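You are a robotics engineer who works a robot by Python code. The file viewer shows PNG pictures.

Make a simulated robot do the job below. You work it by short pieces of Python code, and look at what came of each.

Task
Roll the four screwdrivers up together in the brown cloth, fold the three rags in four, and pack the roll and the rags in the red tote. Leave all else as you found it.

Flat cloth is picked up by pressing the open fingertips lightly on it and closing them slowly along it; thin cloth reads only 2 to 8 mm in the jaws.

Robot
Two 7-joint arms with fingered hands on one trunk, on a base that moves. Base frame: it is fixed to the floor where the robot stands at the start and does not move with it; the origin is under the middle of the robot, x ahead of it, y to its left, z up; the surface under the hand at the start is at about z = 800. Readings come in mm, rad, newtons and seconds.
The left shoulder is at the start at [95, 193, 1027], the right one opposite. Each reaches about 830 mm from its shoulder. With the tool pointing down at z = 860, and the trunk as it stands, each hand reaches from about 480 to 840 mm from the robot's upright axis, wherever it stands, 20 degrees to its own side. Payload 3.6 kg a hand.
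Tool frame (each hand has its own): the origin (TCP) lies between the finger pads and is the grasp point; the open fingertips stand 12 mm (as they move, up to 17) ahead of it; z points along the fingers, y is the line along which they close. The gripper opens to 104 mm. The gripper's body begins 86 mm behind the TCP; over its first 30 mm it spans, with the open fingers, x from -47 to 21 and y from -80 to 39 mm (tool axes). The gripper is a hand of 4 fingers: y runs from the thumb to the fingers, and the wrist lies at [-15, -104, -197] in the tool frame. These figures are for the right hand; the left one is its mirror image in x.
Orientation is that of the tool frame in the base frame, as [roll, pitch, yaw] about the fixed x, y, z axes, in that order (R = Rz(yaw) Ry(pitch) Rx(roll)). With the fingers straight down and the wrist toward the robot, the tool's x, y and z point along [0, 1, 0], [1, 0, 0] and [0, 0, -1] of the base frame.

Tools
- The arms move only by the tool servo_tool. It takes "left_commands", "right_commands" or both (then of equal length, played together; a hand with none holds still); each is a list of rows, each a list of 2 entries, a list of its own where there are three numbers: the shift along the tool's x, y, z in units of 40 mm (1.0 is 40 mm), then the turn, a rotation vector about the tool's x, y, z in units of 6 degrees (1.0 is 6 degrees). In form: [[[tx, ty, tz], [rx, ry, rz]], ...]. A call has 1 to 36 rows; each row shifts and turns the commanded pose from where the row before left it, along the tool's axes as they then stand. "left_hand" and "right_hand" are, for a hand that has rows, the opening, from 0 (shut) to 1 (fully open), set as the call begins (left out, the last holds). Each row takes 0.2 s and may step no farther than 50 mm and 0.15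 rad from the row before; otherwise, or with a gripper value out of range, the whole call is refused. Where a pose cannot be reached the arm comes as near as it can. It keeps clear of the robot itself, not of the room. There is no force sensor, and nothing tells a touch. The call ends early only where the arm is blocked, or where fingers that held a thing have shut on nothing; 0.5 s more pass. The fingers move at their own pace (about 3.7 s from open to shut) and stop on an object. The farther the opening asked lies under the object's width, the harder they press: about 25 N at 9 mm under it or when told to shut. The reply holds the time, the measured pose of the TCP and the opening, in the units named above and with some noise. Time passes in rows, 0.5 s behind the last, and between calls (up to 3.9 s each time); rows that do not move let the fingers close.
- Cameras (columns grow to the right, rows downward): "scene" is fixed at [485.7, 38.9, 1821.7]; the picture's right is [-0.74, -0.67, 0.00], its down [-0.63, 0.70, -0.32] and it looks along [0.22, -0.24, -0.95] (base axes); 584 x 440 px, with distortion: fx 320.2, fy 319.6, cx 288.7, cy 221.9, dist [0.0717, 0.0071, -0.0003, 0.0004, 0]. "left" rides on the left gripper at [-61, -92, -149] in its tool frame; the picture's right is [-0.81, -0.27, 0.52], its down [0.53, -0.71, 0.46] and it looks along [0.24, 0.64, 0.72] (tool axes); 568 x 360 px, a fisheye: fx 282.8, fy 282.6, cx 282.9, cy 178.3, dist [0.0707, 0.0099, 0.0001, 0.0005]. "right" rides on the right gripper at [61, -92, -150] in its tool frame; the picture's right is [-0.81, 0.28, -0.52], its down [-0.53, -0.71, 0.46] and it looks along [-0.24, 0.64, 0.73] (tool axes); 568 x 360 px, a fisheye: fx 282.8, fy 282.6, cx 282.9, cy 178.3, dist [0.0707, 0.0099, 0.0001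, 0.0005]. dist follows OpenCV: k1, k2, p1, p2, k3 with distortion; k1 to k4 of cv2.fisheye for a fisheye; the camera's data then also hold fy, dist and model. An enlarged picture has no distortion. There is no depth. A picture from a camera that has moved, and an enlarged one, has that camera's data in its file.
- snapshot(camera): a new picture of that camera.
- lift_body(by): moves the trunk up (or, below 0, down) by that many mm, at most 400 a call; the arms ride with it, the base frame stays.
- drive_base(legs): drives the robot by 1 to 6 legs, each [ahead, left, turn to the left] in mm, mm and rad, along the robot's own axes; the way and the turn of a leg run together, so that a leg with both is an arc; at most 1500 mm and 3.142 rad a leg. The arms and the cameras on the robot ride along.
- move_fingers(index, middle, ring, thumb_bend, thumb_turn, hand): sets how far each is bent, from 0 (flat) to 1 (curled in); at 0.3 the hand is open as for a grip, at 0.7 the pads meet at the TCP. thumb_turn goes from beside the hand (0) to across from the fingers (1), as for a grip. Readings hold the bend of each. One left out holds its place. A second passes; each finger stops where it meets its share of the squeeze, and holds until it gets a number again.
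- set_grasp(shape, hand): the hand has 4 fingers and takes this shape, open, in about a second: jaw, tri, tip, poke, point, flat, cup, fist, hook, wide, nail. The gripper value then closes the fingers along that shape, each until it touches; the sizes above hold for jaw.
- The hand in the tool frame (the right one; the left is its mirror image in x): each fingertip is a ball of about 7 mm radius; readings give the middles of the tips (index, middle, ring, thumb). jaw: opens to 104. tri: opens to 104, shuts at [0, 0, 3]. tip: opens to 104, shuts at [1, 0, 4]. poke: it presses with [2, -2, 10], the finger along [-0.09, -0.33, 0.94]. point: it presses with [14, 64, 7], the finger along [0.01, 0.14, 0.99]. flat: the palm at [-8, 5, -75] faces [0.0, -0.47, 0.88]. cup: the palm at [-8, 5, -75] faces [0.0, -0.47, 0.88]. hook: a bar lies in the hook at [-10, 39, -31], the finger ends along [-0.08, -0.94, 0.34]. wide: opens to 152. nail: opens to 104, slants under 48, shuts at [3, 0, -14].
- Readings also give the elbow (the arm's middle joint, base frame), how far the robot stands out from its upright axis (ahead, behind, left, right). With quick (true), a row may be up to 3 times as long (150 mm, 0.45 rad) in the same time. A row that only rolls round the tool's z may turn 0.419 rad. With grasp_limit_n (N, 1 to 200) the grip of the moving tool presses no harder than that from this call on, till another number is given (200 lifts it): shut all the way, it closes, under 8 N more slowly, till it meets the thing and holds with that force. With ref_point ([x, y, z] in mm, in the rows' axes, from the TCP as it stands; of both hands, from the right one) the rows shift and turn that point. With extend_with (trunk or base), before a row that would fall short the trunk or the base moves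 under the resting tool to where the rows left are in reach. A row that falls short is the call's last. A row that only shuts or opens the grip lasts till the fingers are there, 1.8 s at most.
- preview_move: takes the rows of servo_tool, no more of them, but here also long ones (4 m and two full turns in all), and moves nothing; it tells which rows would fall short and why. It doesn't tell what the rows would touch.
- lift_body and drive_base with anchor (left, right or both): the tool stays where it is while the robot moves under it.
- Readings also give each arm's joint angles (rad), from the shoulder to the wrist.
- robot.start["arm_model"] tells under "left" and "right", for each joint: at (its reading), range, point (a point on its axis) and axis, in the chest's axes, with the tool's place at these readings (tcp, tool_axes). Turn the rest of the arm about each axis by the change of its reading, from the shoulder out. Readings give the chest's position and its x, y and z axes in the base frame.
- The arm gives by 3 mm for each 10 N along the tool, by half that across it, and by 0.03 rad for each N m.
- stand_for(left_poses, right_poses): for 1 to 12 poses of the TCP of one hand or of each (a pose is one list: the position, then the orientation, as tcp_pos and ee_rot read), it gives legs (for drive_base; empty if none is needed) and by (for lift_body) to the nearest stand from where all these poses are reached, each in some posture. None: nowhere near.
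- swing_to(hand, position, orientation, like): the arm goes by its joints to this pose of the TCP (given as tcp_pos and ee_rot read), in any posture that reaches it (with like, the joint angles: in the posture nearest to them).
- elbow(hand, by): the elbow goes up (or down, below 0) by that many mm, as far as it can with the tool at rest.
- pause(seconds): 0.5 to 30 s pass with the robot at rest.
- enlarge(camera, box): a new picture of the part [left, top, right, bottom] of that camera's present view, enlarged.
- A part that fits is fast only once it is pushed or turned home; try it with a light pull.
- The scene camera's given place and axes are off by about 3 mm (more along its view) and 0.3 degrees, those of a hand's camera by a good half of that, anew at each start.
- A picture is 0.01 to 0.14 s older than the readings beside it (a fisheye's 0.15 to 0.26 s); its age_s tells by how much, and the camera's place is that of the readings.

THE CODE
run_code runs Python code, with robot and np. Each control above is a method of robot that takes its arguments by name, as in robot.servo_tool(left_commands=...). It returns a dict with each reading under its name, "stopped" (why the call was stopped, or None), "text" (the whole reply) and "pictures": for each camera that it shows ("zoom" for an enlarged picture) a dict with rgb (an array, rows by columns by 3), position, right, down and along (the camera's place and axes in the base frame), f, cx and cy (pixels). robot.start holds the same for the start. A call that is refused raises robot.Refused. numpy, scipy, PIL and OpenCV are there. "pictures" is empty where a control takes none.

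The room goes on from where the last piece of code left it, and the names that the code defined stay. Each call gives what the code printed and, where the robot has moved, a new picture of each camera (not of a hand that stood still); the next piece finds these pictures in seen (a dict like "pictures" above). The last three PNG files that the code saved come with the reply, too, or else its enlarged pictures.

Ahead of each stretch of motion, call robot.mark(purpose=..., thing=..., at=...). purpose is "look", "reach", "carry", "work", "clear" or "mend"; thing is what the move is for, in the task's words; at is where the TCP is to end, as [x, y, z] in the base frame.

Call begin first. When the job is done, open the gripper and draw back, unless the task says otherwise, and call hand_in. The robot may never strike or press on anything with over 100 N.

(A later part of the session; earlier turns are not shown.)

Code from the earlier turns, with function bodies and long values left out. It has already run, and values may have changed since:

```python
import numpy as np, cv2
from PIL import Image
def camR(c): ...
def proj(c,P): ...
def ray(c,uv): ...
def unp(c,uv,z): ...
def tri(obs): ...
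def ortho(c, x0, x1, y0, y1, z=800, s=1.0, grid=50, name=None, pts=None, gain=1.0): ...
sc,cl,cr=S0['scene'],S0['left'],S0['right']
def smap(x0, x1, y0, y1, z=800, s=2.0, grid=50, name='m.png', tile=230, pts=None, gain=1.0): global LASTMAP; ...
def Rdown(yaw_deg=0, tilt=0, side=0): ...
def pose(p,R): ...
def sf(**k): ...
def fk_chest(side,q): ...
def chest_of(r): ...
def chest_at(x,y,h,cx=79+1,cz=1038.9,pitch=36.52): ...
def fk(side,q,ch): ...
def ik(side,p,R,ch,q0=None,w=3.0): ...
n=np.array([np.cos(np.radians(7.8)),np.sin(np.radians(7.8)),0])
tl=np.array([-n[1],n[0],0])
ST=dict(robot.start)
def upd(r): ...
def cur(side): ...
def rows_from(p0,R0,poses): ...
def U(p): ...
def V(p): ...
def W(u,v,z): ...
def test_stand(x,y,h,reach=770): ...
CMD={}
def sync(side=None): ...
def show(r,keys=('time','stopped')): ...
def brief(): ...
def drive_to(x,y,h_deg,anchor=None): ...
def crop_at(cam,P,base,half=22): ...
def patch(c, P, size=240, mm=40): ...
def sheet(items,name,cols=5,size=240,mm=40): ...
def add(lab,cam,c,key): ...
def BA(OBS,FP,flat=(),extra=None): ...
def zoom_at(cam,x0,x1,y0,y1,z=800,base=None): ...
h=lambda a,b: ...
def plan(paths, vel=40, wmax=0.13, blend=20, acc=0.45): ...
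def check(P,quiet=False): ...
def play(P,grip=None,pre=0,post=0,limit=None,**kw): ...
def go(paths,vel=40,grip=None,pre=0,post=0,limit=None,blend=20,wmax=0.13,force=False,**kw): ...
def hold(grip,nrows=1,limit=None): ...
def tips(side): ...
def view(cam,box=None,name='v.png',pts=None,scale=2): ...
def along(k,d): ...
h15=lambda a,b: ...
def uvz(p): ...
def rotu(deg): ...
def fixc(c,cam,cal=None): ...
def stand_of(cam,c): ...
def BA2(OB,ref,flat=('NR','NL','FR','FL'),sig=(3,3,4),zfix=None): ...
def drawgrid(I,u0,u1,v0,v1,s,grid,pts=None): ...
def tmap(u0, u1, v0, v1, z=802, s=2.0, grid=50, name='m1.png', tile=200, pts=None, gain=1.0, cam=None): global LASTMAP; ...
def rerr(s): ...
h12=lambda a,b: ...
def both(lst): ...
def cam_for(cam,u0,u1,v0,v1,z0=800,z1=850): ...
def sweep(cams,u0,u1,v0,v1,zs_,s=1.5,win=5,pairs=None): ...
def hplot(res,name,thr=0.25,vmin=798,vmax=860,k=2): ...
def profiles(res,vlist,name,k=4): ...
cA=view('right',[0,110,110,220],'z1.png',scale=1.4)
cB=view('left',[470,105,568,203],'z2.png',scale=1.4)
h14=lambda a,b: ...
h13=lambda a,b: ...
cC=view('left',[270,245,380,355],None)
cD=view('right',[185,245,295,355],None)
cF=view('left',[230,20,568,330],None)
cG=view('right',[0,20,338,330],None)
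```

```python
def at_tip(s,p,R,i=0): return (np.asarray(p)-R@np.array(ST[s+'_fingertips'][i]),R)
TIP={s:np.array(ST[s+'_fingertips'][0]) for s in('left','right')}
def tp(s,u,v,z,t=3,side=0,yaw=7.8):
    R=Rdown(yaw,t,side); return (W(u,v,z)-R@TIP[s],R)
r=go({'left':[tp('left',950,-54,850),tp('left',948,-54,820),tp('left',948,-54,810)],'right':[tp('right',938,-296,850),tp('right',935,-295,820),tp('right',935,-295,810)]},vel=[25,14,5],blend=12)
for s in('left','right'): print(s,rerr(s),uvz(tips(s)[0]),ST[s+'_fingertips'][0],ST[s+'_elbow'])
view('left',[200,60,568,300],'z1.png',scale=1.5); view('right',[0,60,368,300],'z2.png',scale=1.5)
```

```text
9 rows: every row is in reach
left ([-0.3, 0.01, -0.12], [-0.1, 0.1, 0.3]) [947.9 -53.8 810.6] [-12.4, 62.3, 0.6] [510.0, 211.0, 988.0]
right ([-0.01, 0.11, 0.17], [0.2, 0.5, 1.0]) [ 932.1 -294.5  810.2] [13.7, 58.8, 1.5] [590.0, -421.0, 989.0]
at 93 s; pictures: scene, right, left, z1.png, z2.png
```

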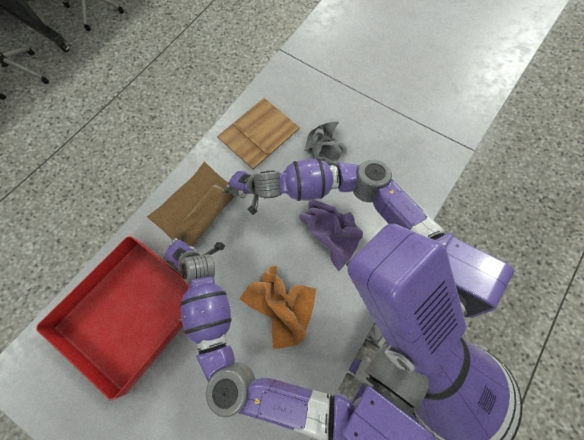

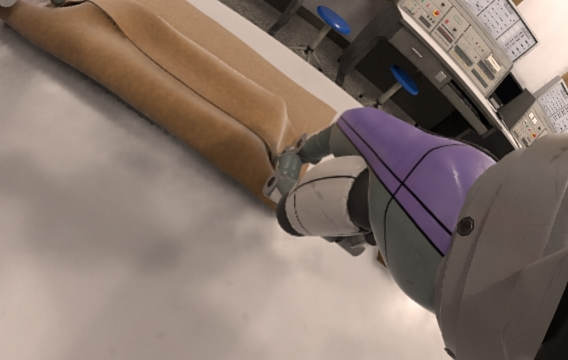

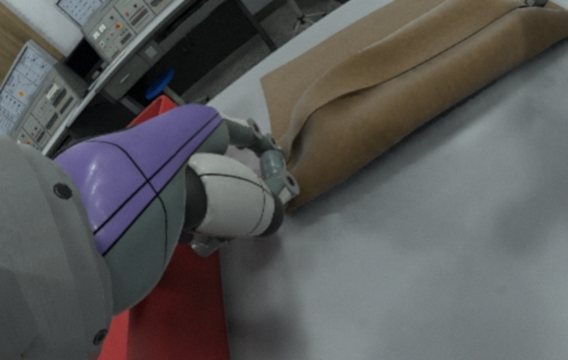

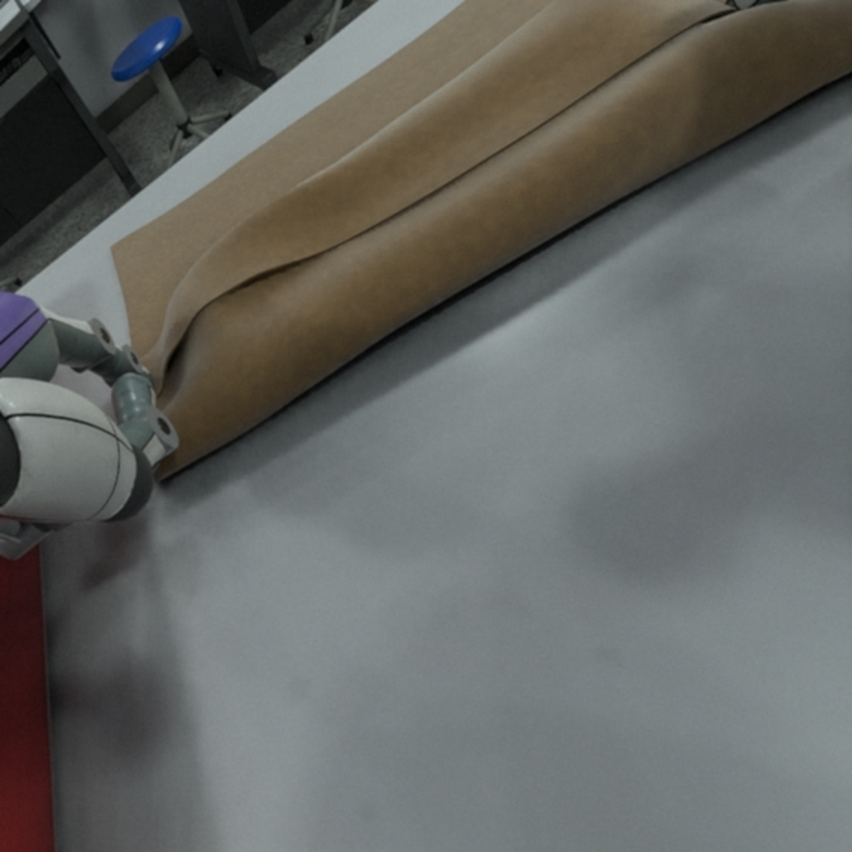

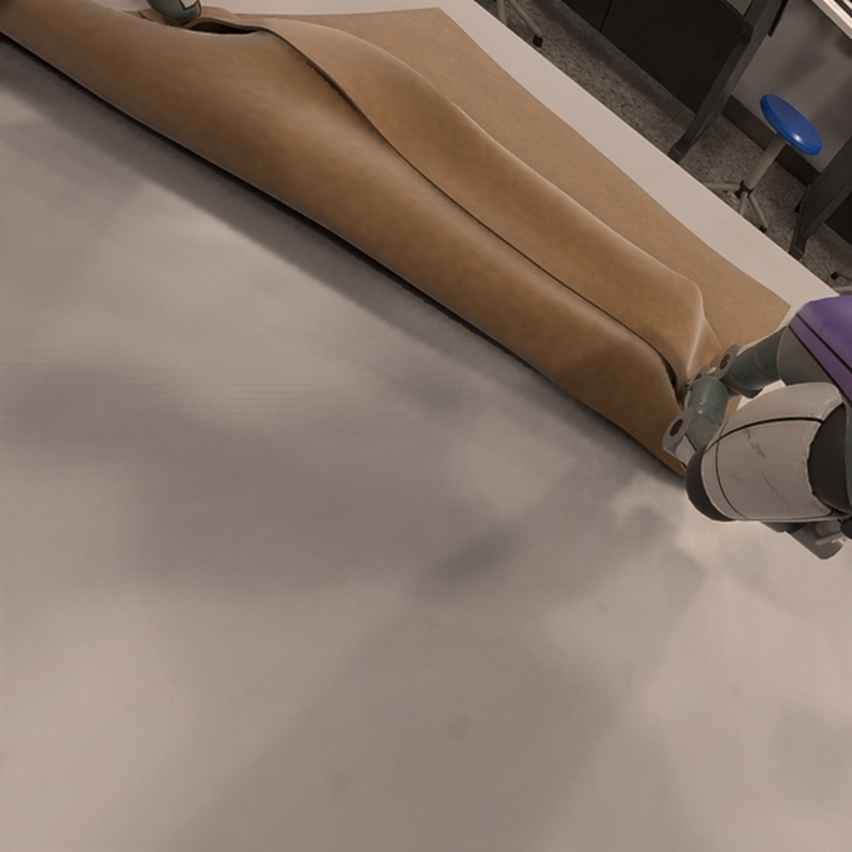

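```python
def shift(s,du=0,dv=0,dz=0): return (CMD[s][0]+n*du+tl*dv+[0,0,dz],CMD[s][1])
r=go({'left':[shift('left',0,0,-1.8),shift('left',28,2,-1.8)],'right':[shift('right',0,0,-1.0),shift('right',38,-3,-1.0)]},vel=[2,7],blend=0)
for s in('left','right'): print(s,rerr(s),uvz(tips(s)[0]))
def twomaps(u0,u1,v0,v1,z,s=2.6,name='m1.png',cams=('left','right')):
    Is=[np.array(tmap(u0,u1,v0,v1,z,s,25,None,cam=cam_for(k,u0,u1,v0,v1))) if k!='scene' else np.array(tmap(u0,u1,v0,v1,z,s,25,None)) for k in cams]
    Image.fromarray(np.vstack(Is)).save(name)
twomaps(870,1050,-350,-10,808,cams=('left','right','scene'),s=2.3)
view('left',[200,0,568,300],'z1.png',scale=1.3); view('right',[0,0,368,300],'z2.png',scale=1.3)
```

```text
7 rows: every row is in reach
left ([-0.3, -0.11, -0.01], [0.1, 0.1, 0.9]) [976.9 -53.4 809.7]
right ([0.22, 0.1, 0.23], [-0.3, 0.2, -0.2]) [ 974.7 -297.9  808.6]
at 95 s; pictures: scene, right, left, m1.png, z1.png, z2.png
```

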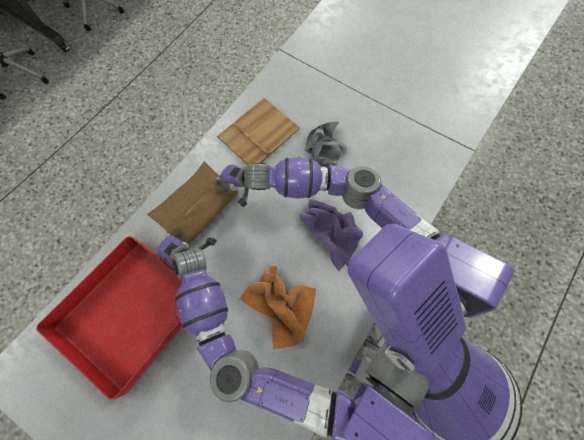

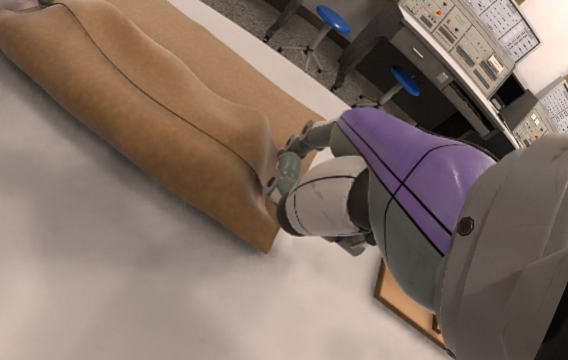

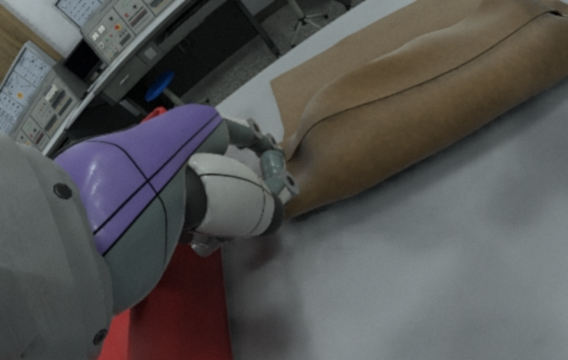

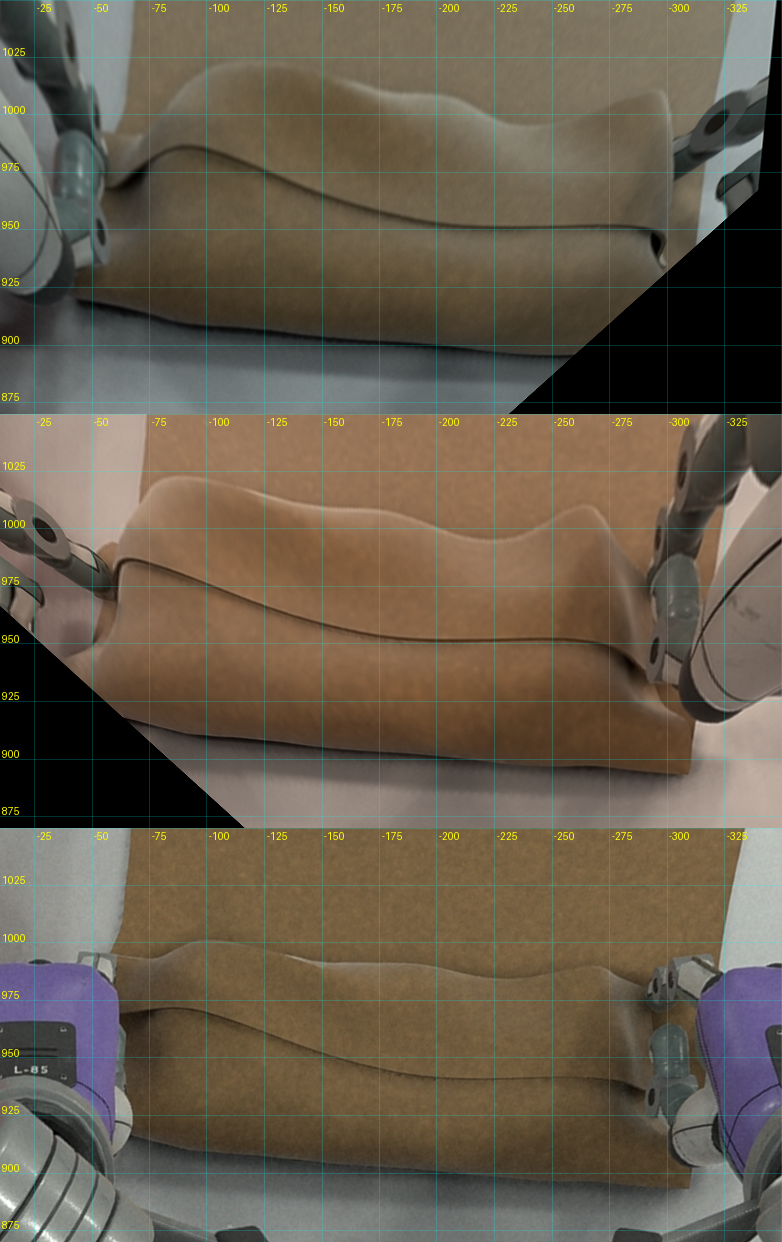

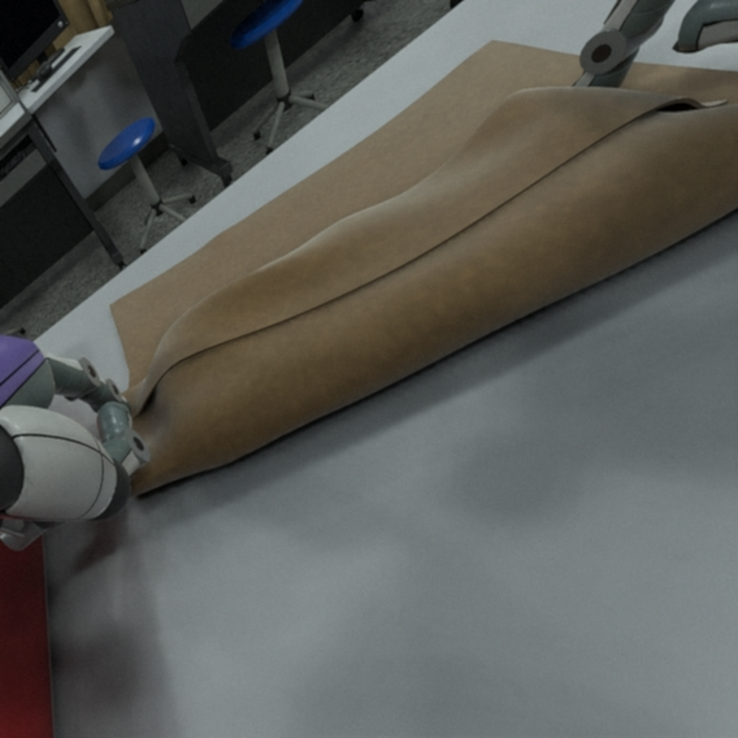

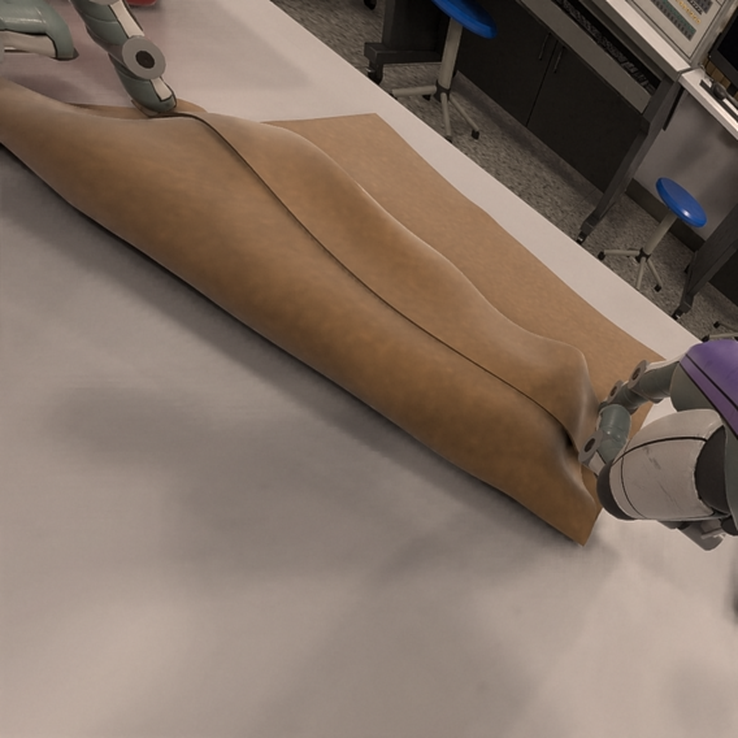

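```python
for s in('left','right'): TIP[s]=np.array([-13.5 if s=='left' else 13.5,62.5,0.5])
r=go({'left':[tp('left',975,-54,842,4),tp('left',925,-62,852,10)],'right':[tp('right',972,-298,842,4),tp('right',905,-290,852,10)]},vel=[12,22],blend=15)
for s in('left','right'): print(s,rerr(s),uvz(tips(s)[0]),ST[s+'_elbow'])
twomaps(870,1050,-350,-10,815,cams=('left','right','scene'),s=2.3)
cC=view('left',[250,110,350,210],None); cD=view('right',[218,110,318,210],None)
Image.fromarray(np.hstack([cC['rgb'],cD['rgb']])).save('z3.png')
```

```text
7 rows: every row is in reach
left ([-0.29, -0.11, -0.02], [-0.7, -0.4, 0.1]) [923.8 -62.6 852.9] [492.0, 239.0, 994.0]
right ([-0.29, -0.02, 0.11], [0.4, -0.2, -0.1]) [ 906.7 -290.2  852. ] [577.0, -456.0, 994.0]
at 97 s; pictures: scene, right, left, m1.png, z3.png
```

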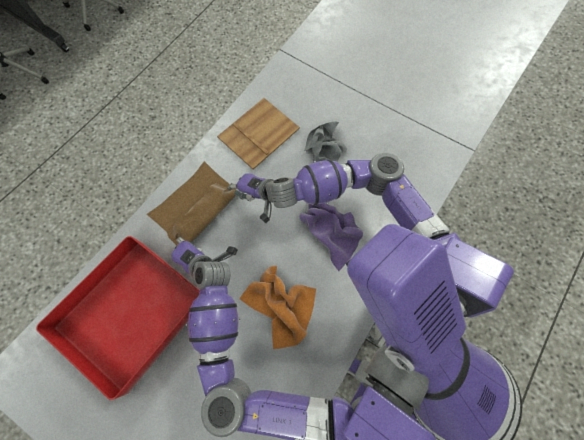

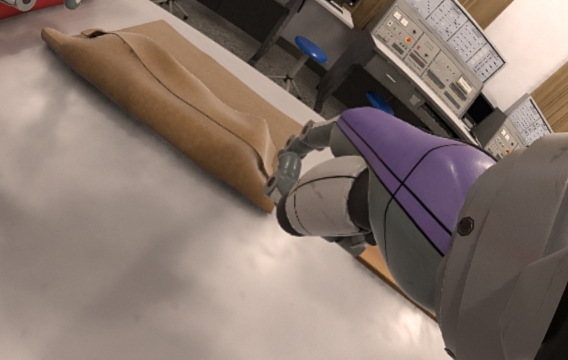

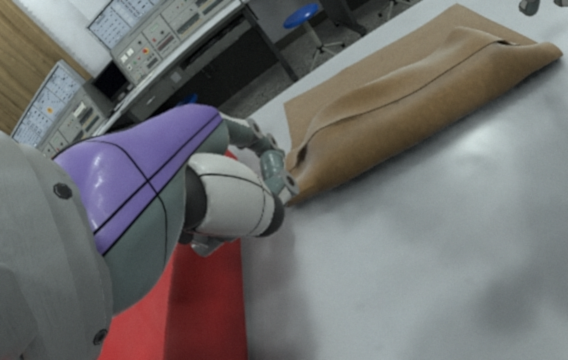

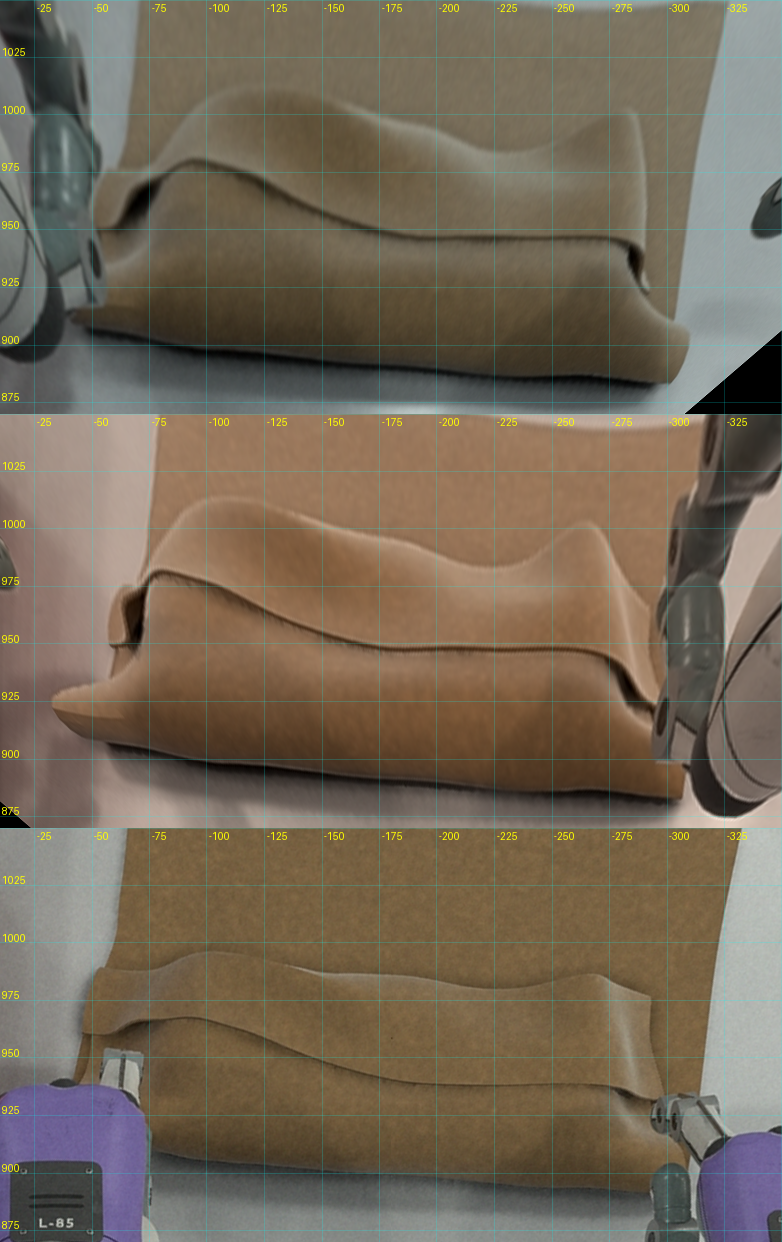

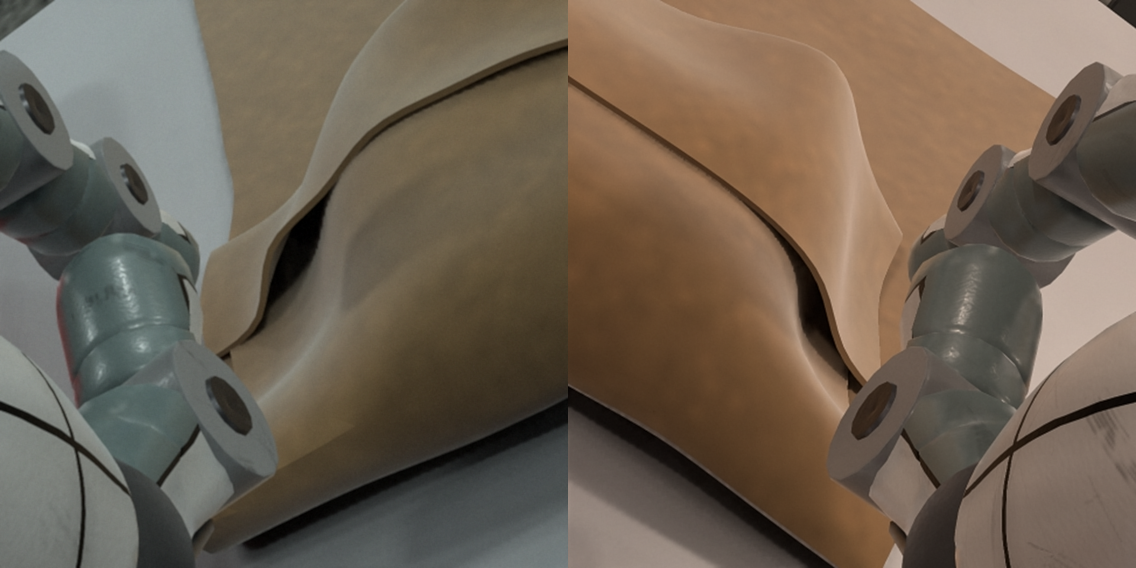

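```python
r=upd(robot.move_fingers(thumb_bend=0.3,thumb_turn=0.15,hand='left')); print(ST['left_fingertips'],ST['left_bend'])
TIP['left']=np.array(ST['left_fingertips'][0])
r=go({'left':[tp('left',938,-65,830,12),tp('left',944,-66,812.5,12),tp('left',968,-67,812.5,12)]},vel=[12,7,6],blend=6)
print(rerr('left'),uvz(tips('left')[0]))
cC=view('left',[225,70,365,210],None); cD=view('right',[30,0,170,140],None)
Image.fromarray(np.hstack([cC['rgb'],cD['rgb']])).save('z3.png')
```

```text
[[-13.8, 62.2, -0.1], [9.1, -7.0, -57.1], [25.4, -8.8, -63.0], [-57.5, -54.0, -9.6]] [0.29, 1.0, 1.0, 0.35, 0.62]
10 rows: every row is in reach
([0.28, 0.11, 0.02], [-0.0, 0.2, -0.1]) [968.1 -66.8 812.1]
at 101 s; pictures: scene, left, z3.png
```

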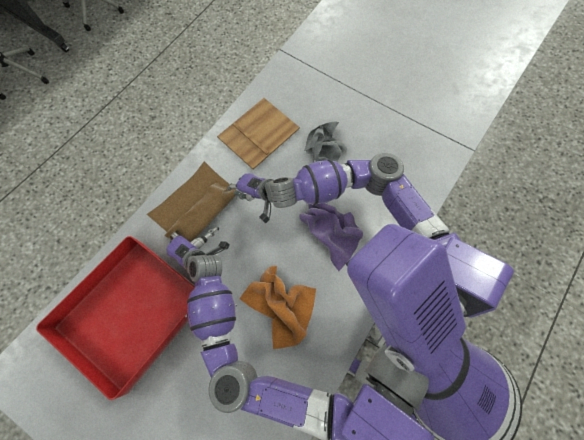

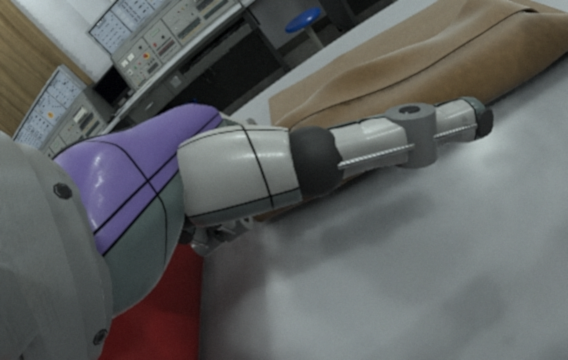

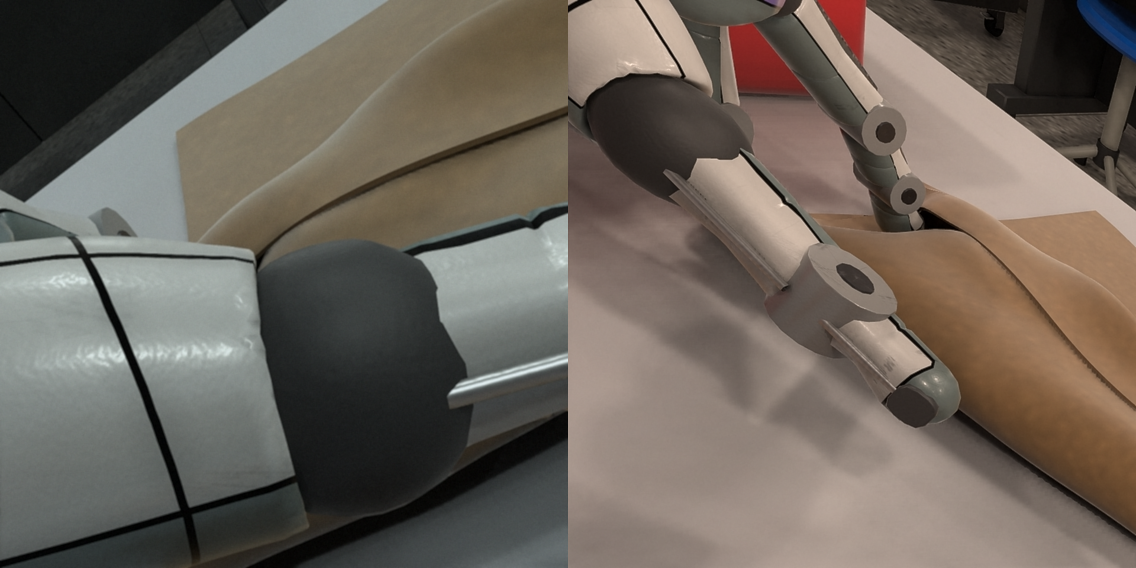

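```python
print(ST['left_fingertips'],ST['left_bend']); print([uvz(t) for t in tips('left')])
cD=view('right',[70,10,160,100],'z1.png',scale=1.3); view('scene',[150,195,220,265],'z2.png',scale=1.5)
```

```text
[[-13.8, 62.2, -0.1], [9.1, -7.0, -57.1], [25.4, -8.8, -63.0], [-103.5, -37.5, -60.6]] [0.29, 1.0, 1.0, 0.29, 0.15]
[array([968.1, -66.8, 812.1]), array([888.7, -44. , 853.9]), array([885.8, -27.7, 859.3]), array([ 858.2, -156.6,  850.9])]
at 101 s; pictures: z1.png, z2.png
```

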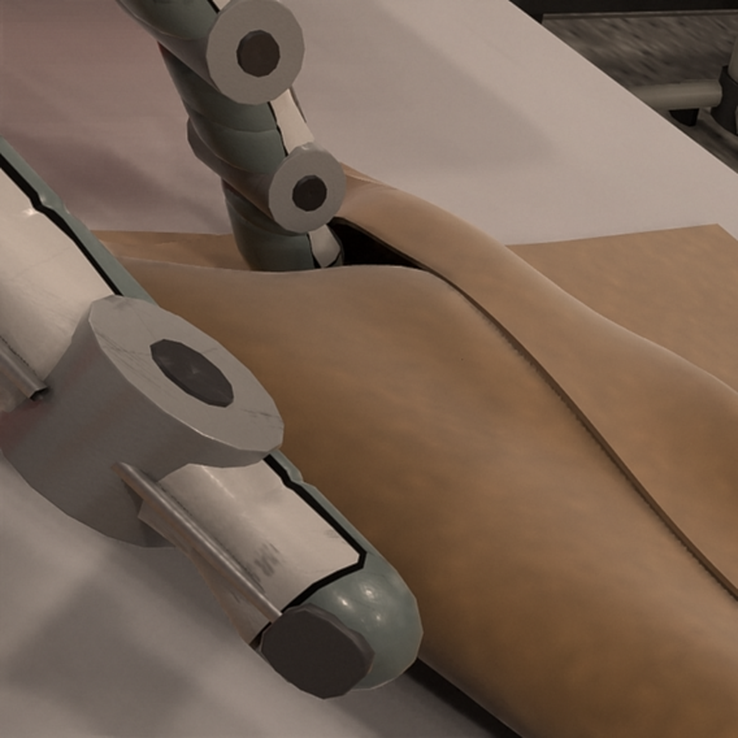

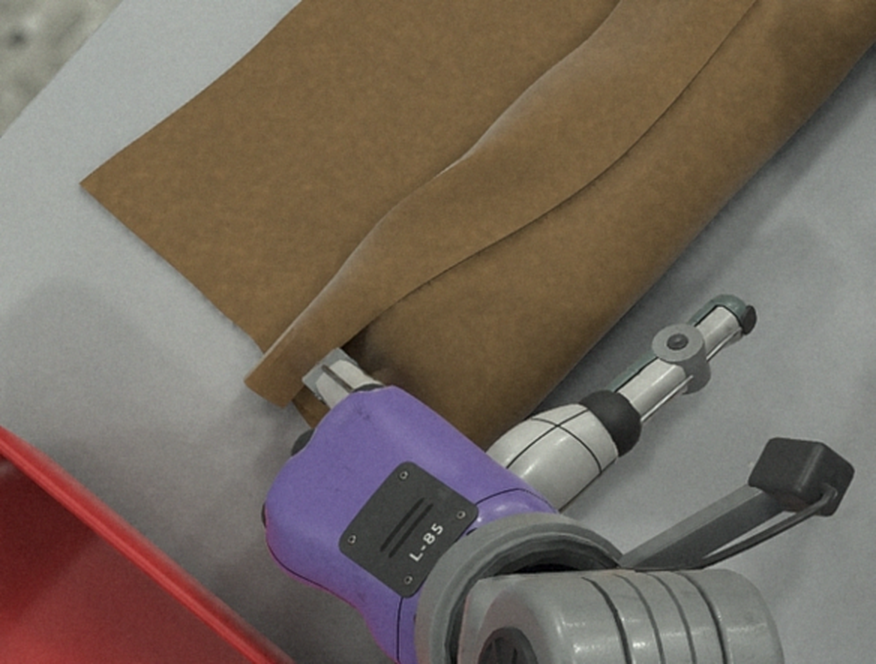

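```python
r=go({'left':[tp('left',985,-69,818,12),tp('left',1002,-78,826,12),tp('left',1012,-88,826,12)]},vel=7,blend=10)
print(rerr('left'),uvz(tips('left')[0]))
cD=view('right',[60,0,300,200],'z1.png',scale=1.5); tmap(870,1100,-350,-10,812,2.5,25,'m1.png')
```

```text
8 rows: every row is in reach
([0.28, 0.11, 0.02], [-0.0, -0.3, 0.5]) [1012.   -88.3  826.2]
at 103 s; pictures: scene, left, z1.png, m1.png
```

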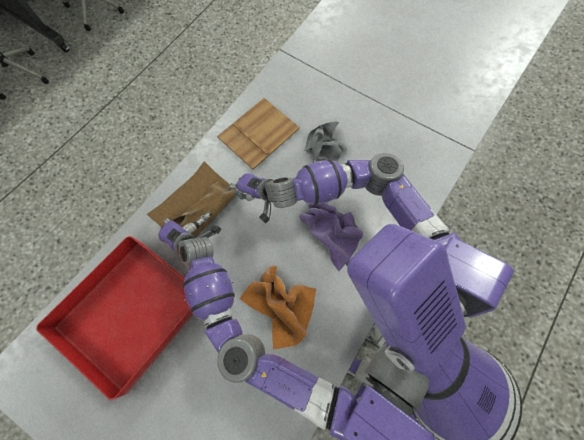

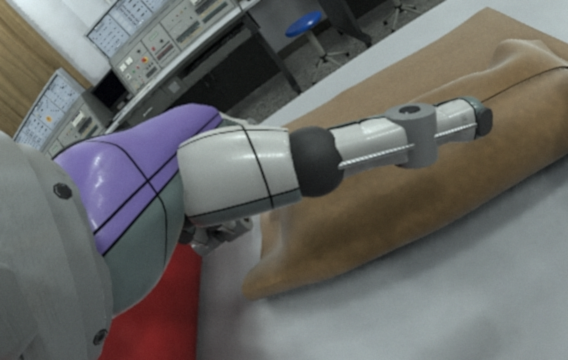

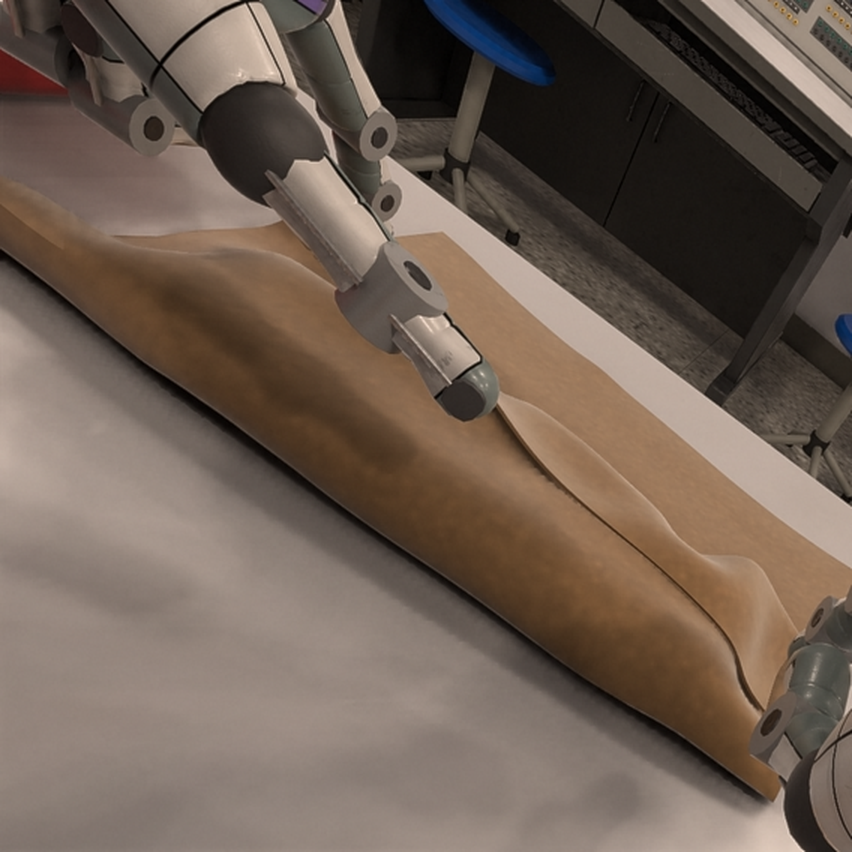

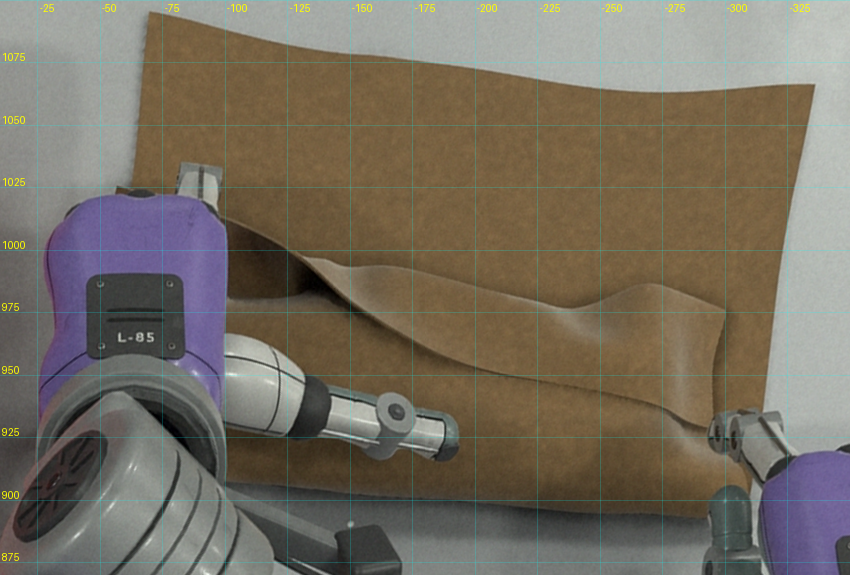

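```python
def curve3d(c,pix,scene_uv,zmap,zr=(800,900)):
    # scene_uv: polyline read off a table map drawn at height zmap
    S=fixc(sc,'scene')['position']; A=np.array([W(u,v,zmap) for u,v in scene_uv]); t=np.linspace(0,len(A)-1,400)
    A=np.stack([np.interp(t,np.arange(len(A)),A[:,j]) for j in range(3)],1); out=[]
    for q in pix:
        best=(1e9,None)
        for zz in np.arange(*zr,0.5):
            P_=unp(c,q,zz); B=S+(A-S)*((zz-S[2])/(zmap-S[2])); d=np.linalg.norm(B-P_,axis=1).min()
            if d<best[0]: best=(d,P_)
        out.append((uvz(best[1]).tolist(),round(best[0],1)))
    return out
edge=[(1013,-98),(1005,-116),(997,-129),(985,-143),(975,-156),(963,-175),(953,-199),(947,-230),(941,-263),(937,-277),(929,-293)]
print(curve3d(cD,[h15(*q) for q in[(500,407),(520,440),(545,472),(600,517),(680,590),(730,645)]],edge,812))
```

```text
[([954.1, -168.9, 834.5], np.float64(0.2)), ([951.6, -179.0, 830.0], np.float64(0.2)), ([948.2, -190.9, 827.5], np.float64(0.1)), ([941.7, -213.5, 829.5], np.float64(0.3)), ([936.3, -247.8, 827.0], np.float64(0.1)), ([933.5, -272.2, 821.5], np.float64(0.1))]
at 103 s; pictures: none, as the robot has not moved
```

```python
r=go({'left':[tp('left',984,-118,838,12,-15),tp('left',974,-155,837,12,-22),tp('left',972,-195,833,12,-22)],
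      'right':[tp('right',905,-320,862,10),tp('right',905,-355,868,10),tp('right',905,-385,870,10)]},vel=[13,11,10],blend=10)
print(rerr('left'),uvz(tips('left')[0]))
cD=view('right',[0,0,240,200],'z1.png',scale=1.5); tmap(870,1100,-350,-10,812,2.5,25,'m1.png')
```

```text
12 rows: every row is in reach
([-0.1, -0.0, 0.06], [0.2, -0.2, -0.2]) [ 972.1 -195.2  832.9]
at 106 s; pictures: scene, right, left, z1.png, m1.png
```

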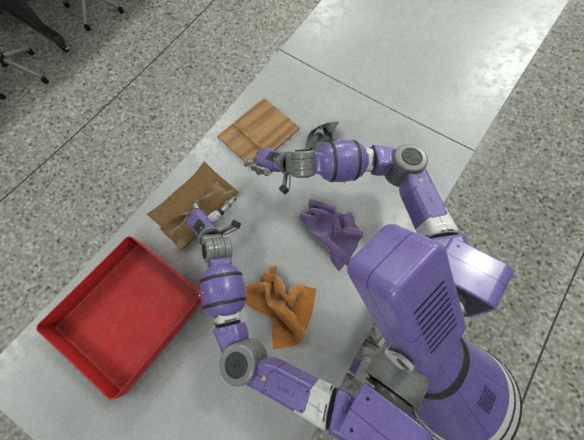

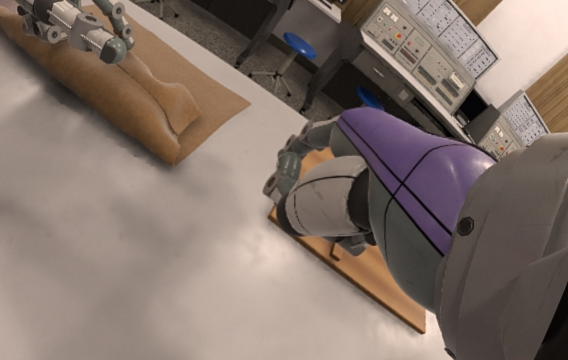

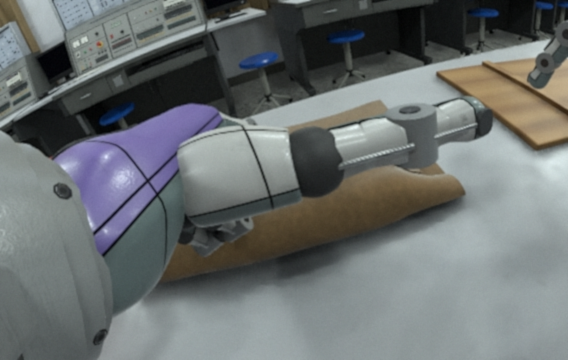

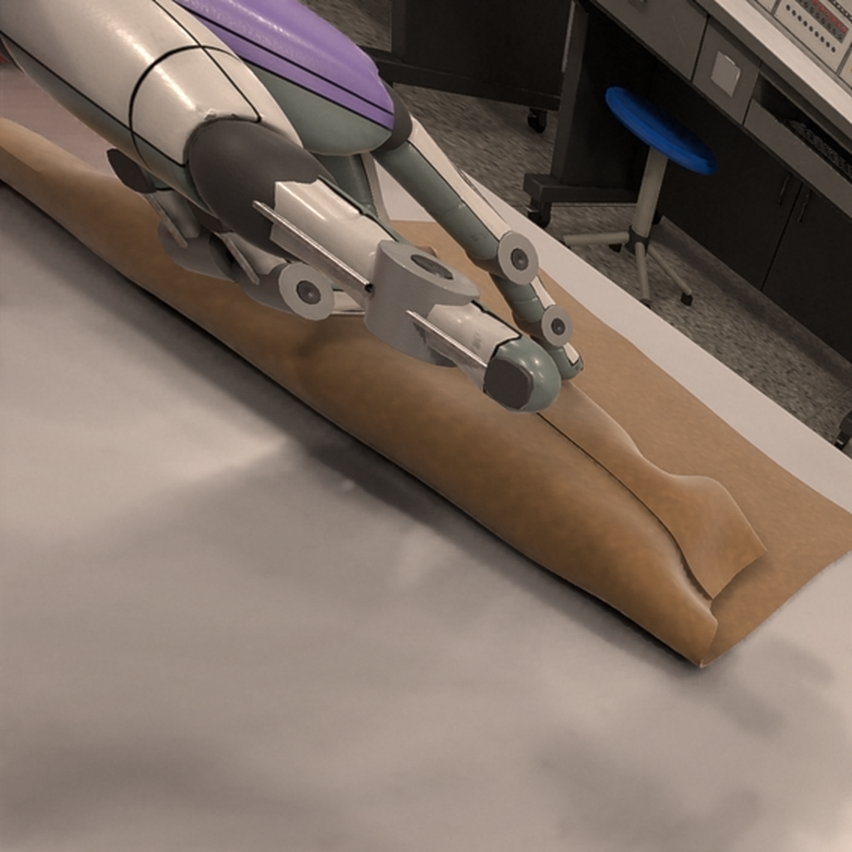

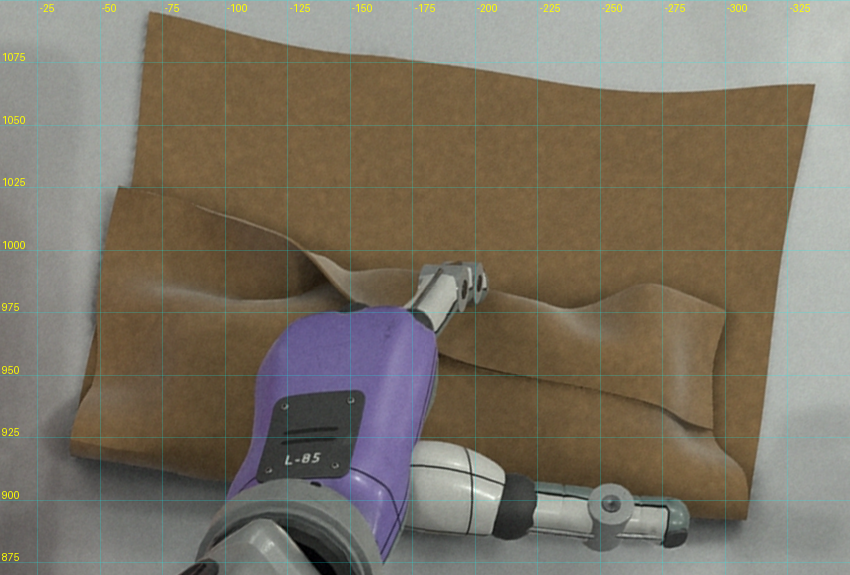

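```python
r=go({'left':[tp('left',980,-160,846,12,-22),tp('left',993,-108,840,12,-22),tp('left',993,-110,814,12,-22),tp('left',991,-140,813,12,-22),tp('left',994,-175,813,12,-22)]},vel=[18,20,10,8,8],blend=8)
print(rerr('left'),uvz(tips('left')[0]))
cD=view('right',[40,0,240,160],'z1.png',scale=1.5); tmap(870,1100,-350,-10,812,2.5,25,'m1.png')
```

```text
16 rows: every row is in reach
([-0.24, 0.01, 0.01], [0.3, 0.5, 1.4]) [ 994.3 -174.4  814.6]
at 109 s; pictures: scene, left, z1.png, m1.png
```

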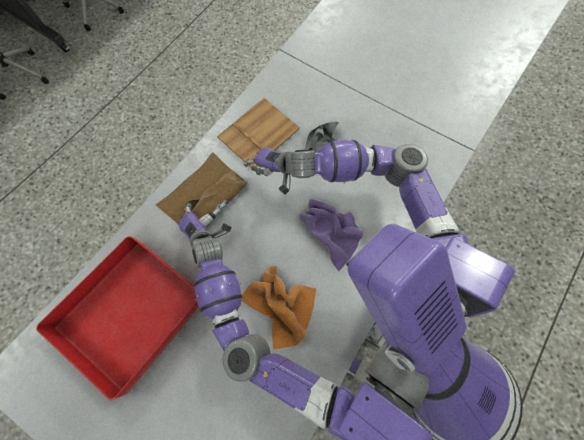

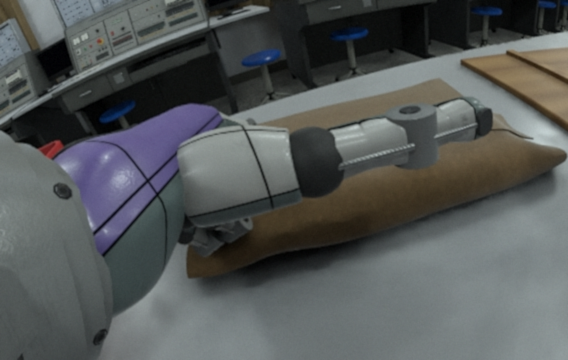

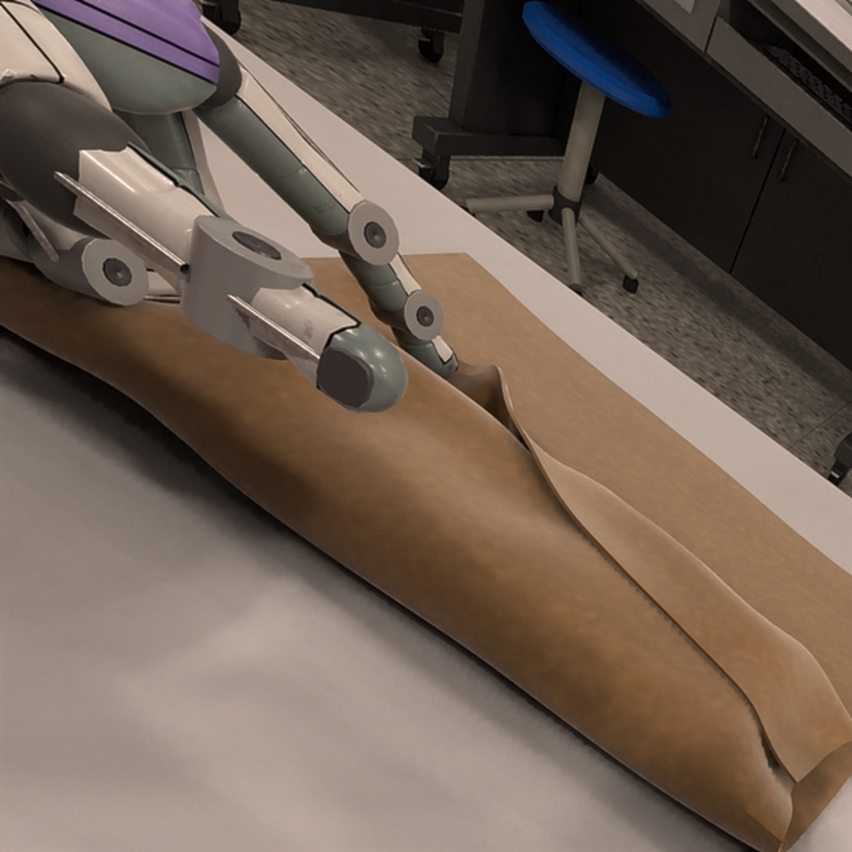

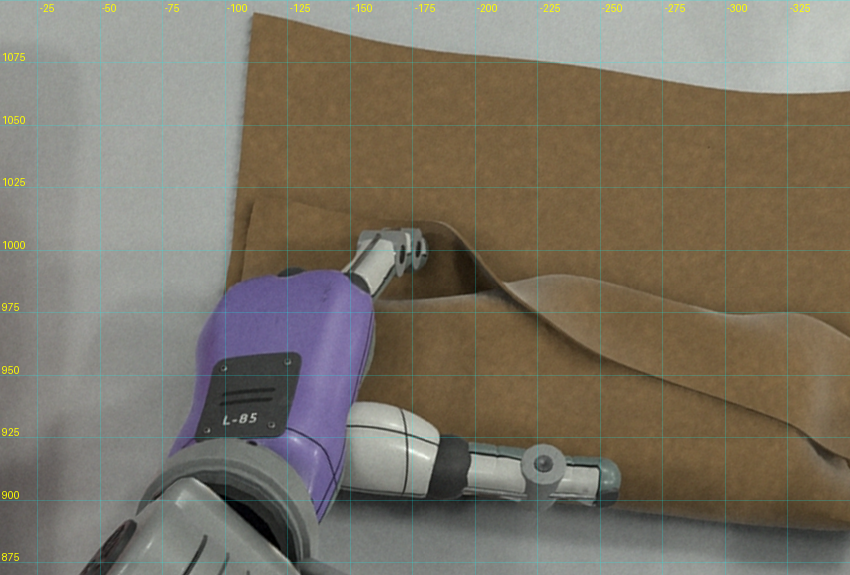

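```python
r=go({'left':[tp('left',992,-174,830,10,-12),tp('left',975,-185,862,8,0)]},vel=[7,14],blend=8)
print(rerr('left'),uvz(tips('left')[0]))
cD=view('right',[0,0,300,200],'z1.png',scale=1.5); tmap(850,1110,-430,-30,812,2.5,25,'m1.png'); cC=view('left',[150,60,568,340],'z2.png',scale=1.5)
```

```text
7 rows: every row is in reach
([0.0, 0.16, 0.08], [-0.3, 0.2, -0.0]) [ 974.7 -184.9  861.9]
at 111 s; pictures: scene, left, z1.png, m1.png, z2.png
```

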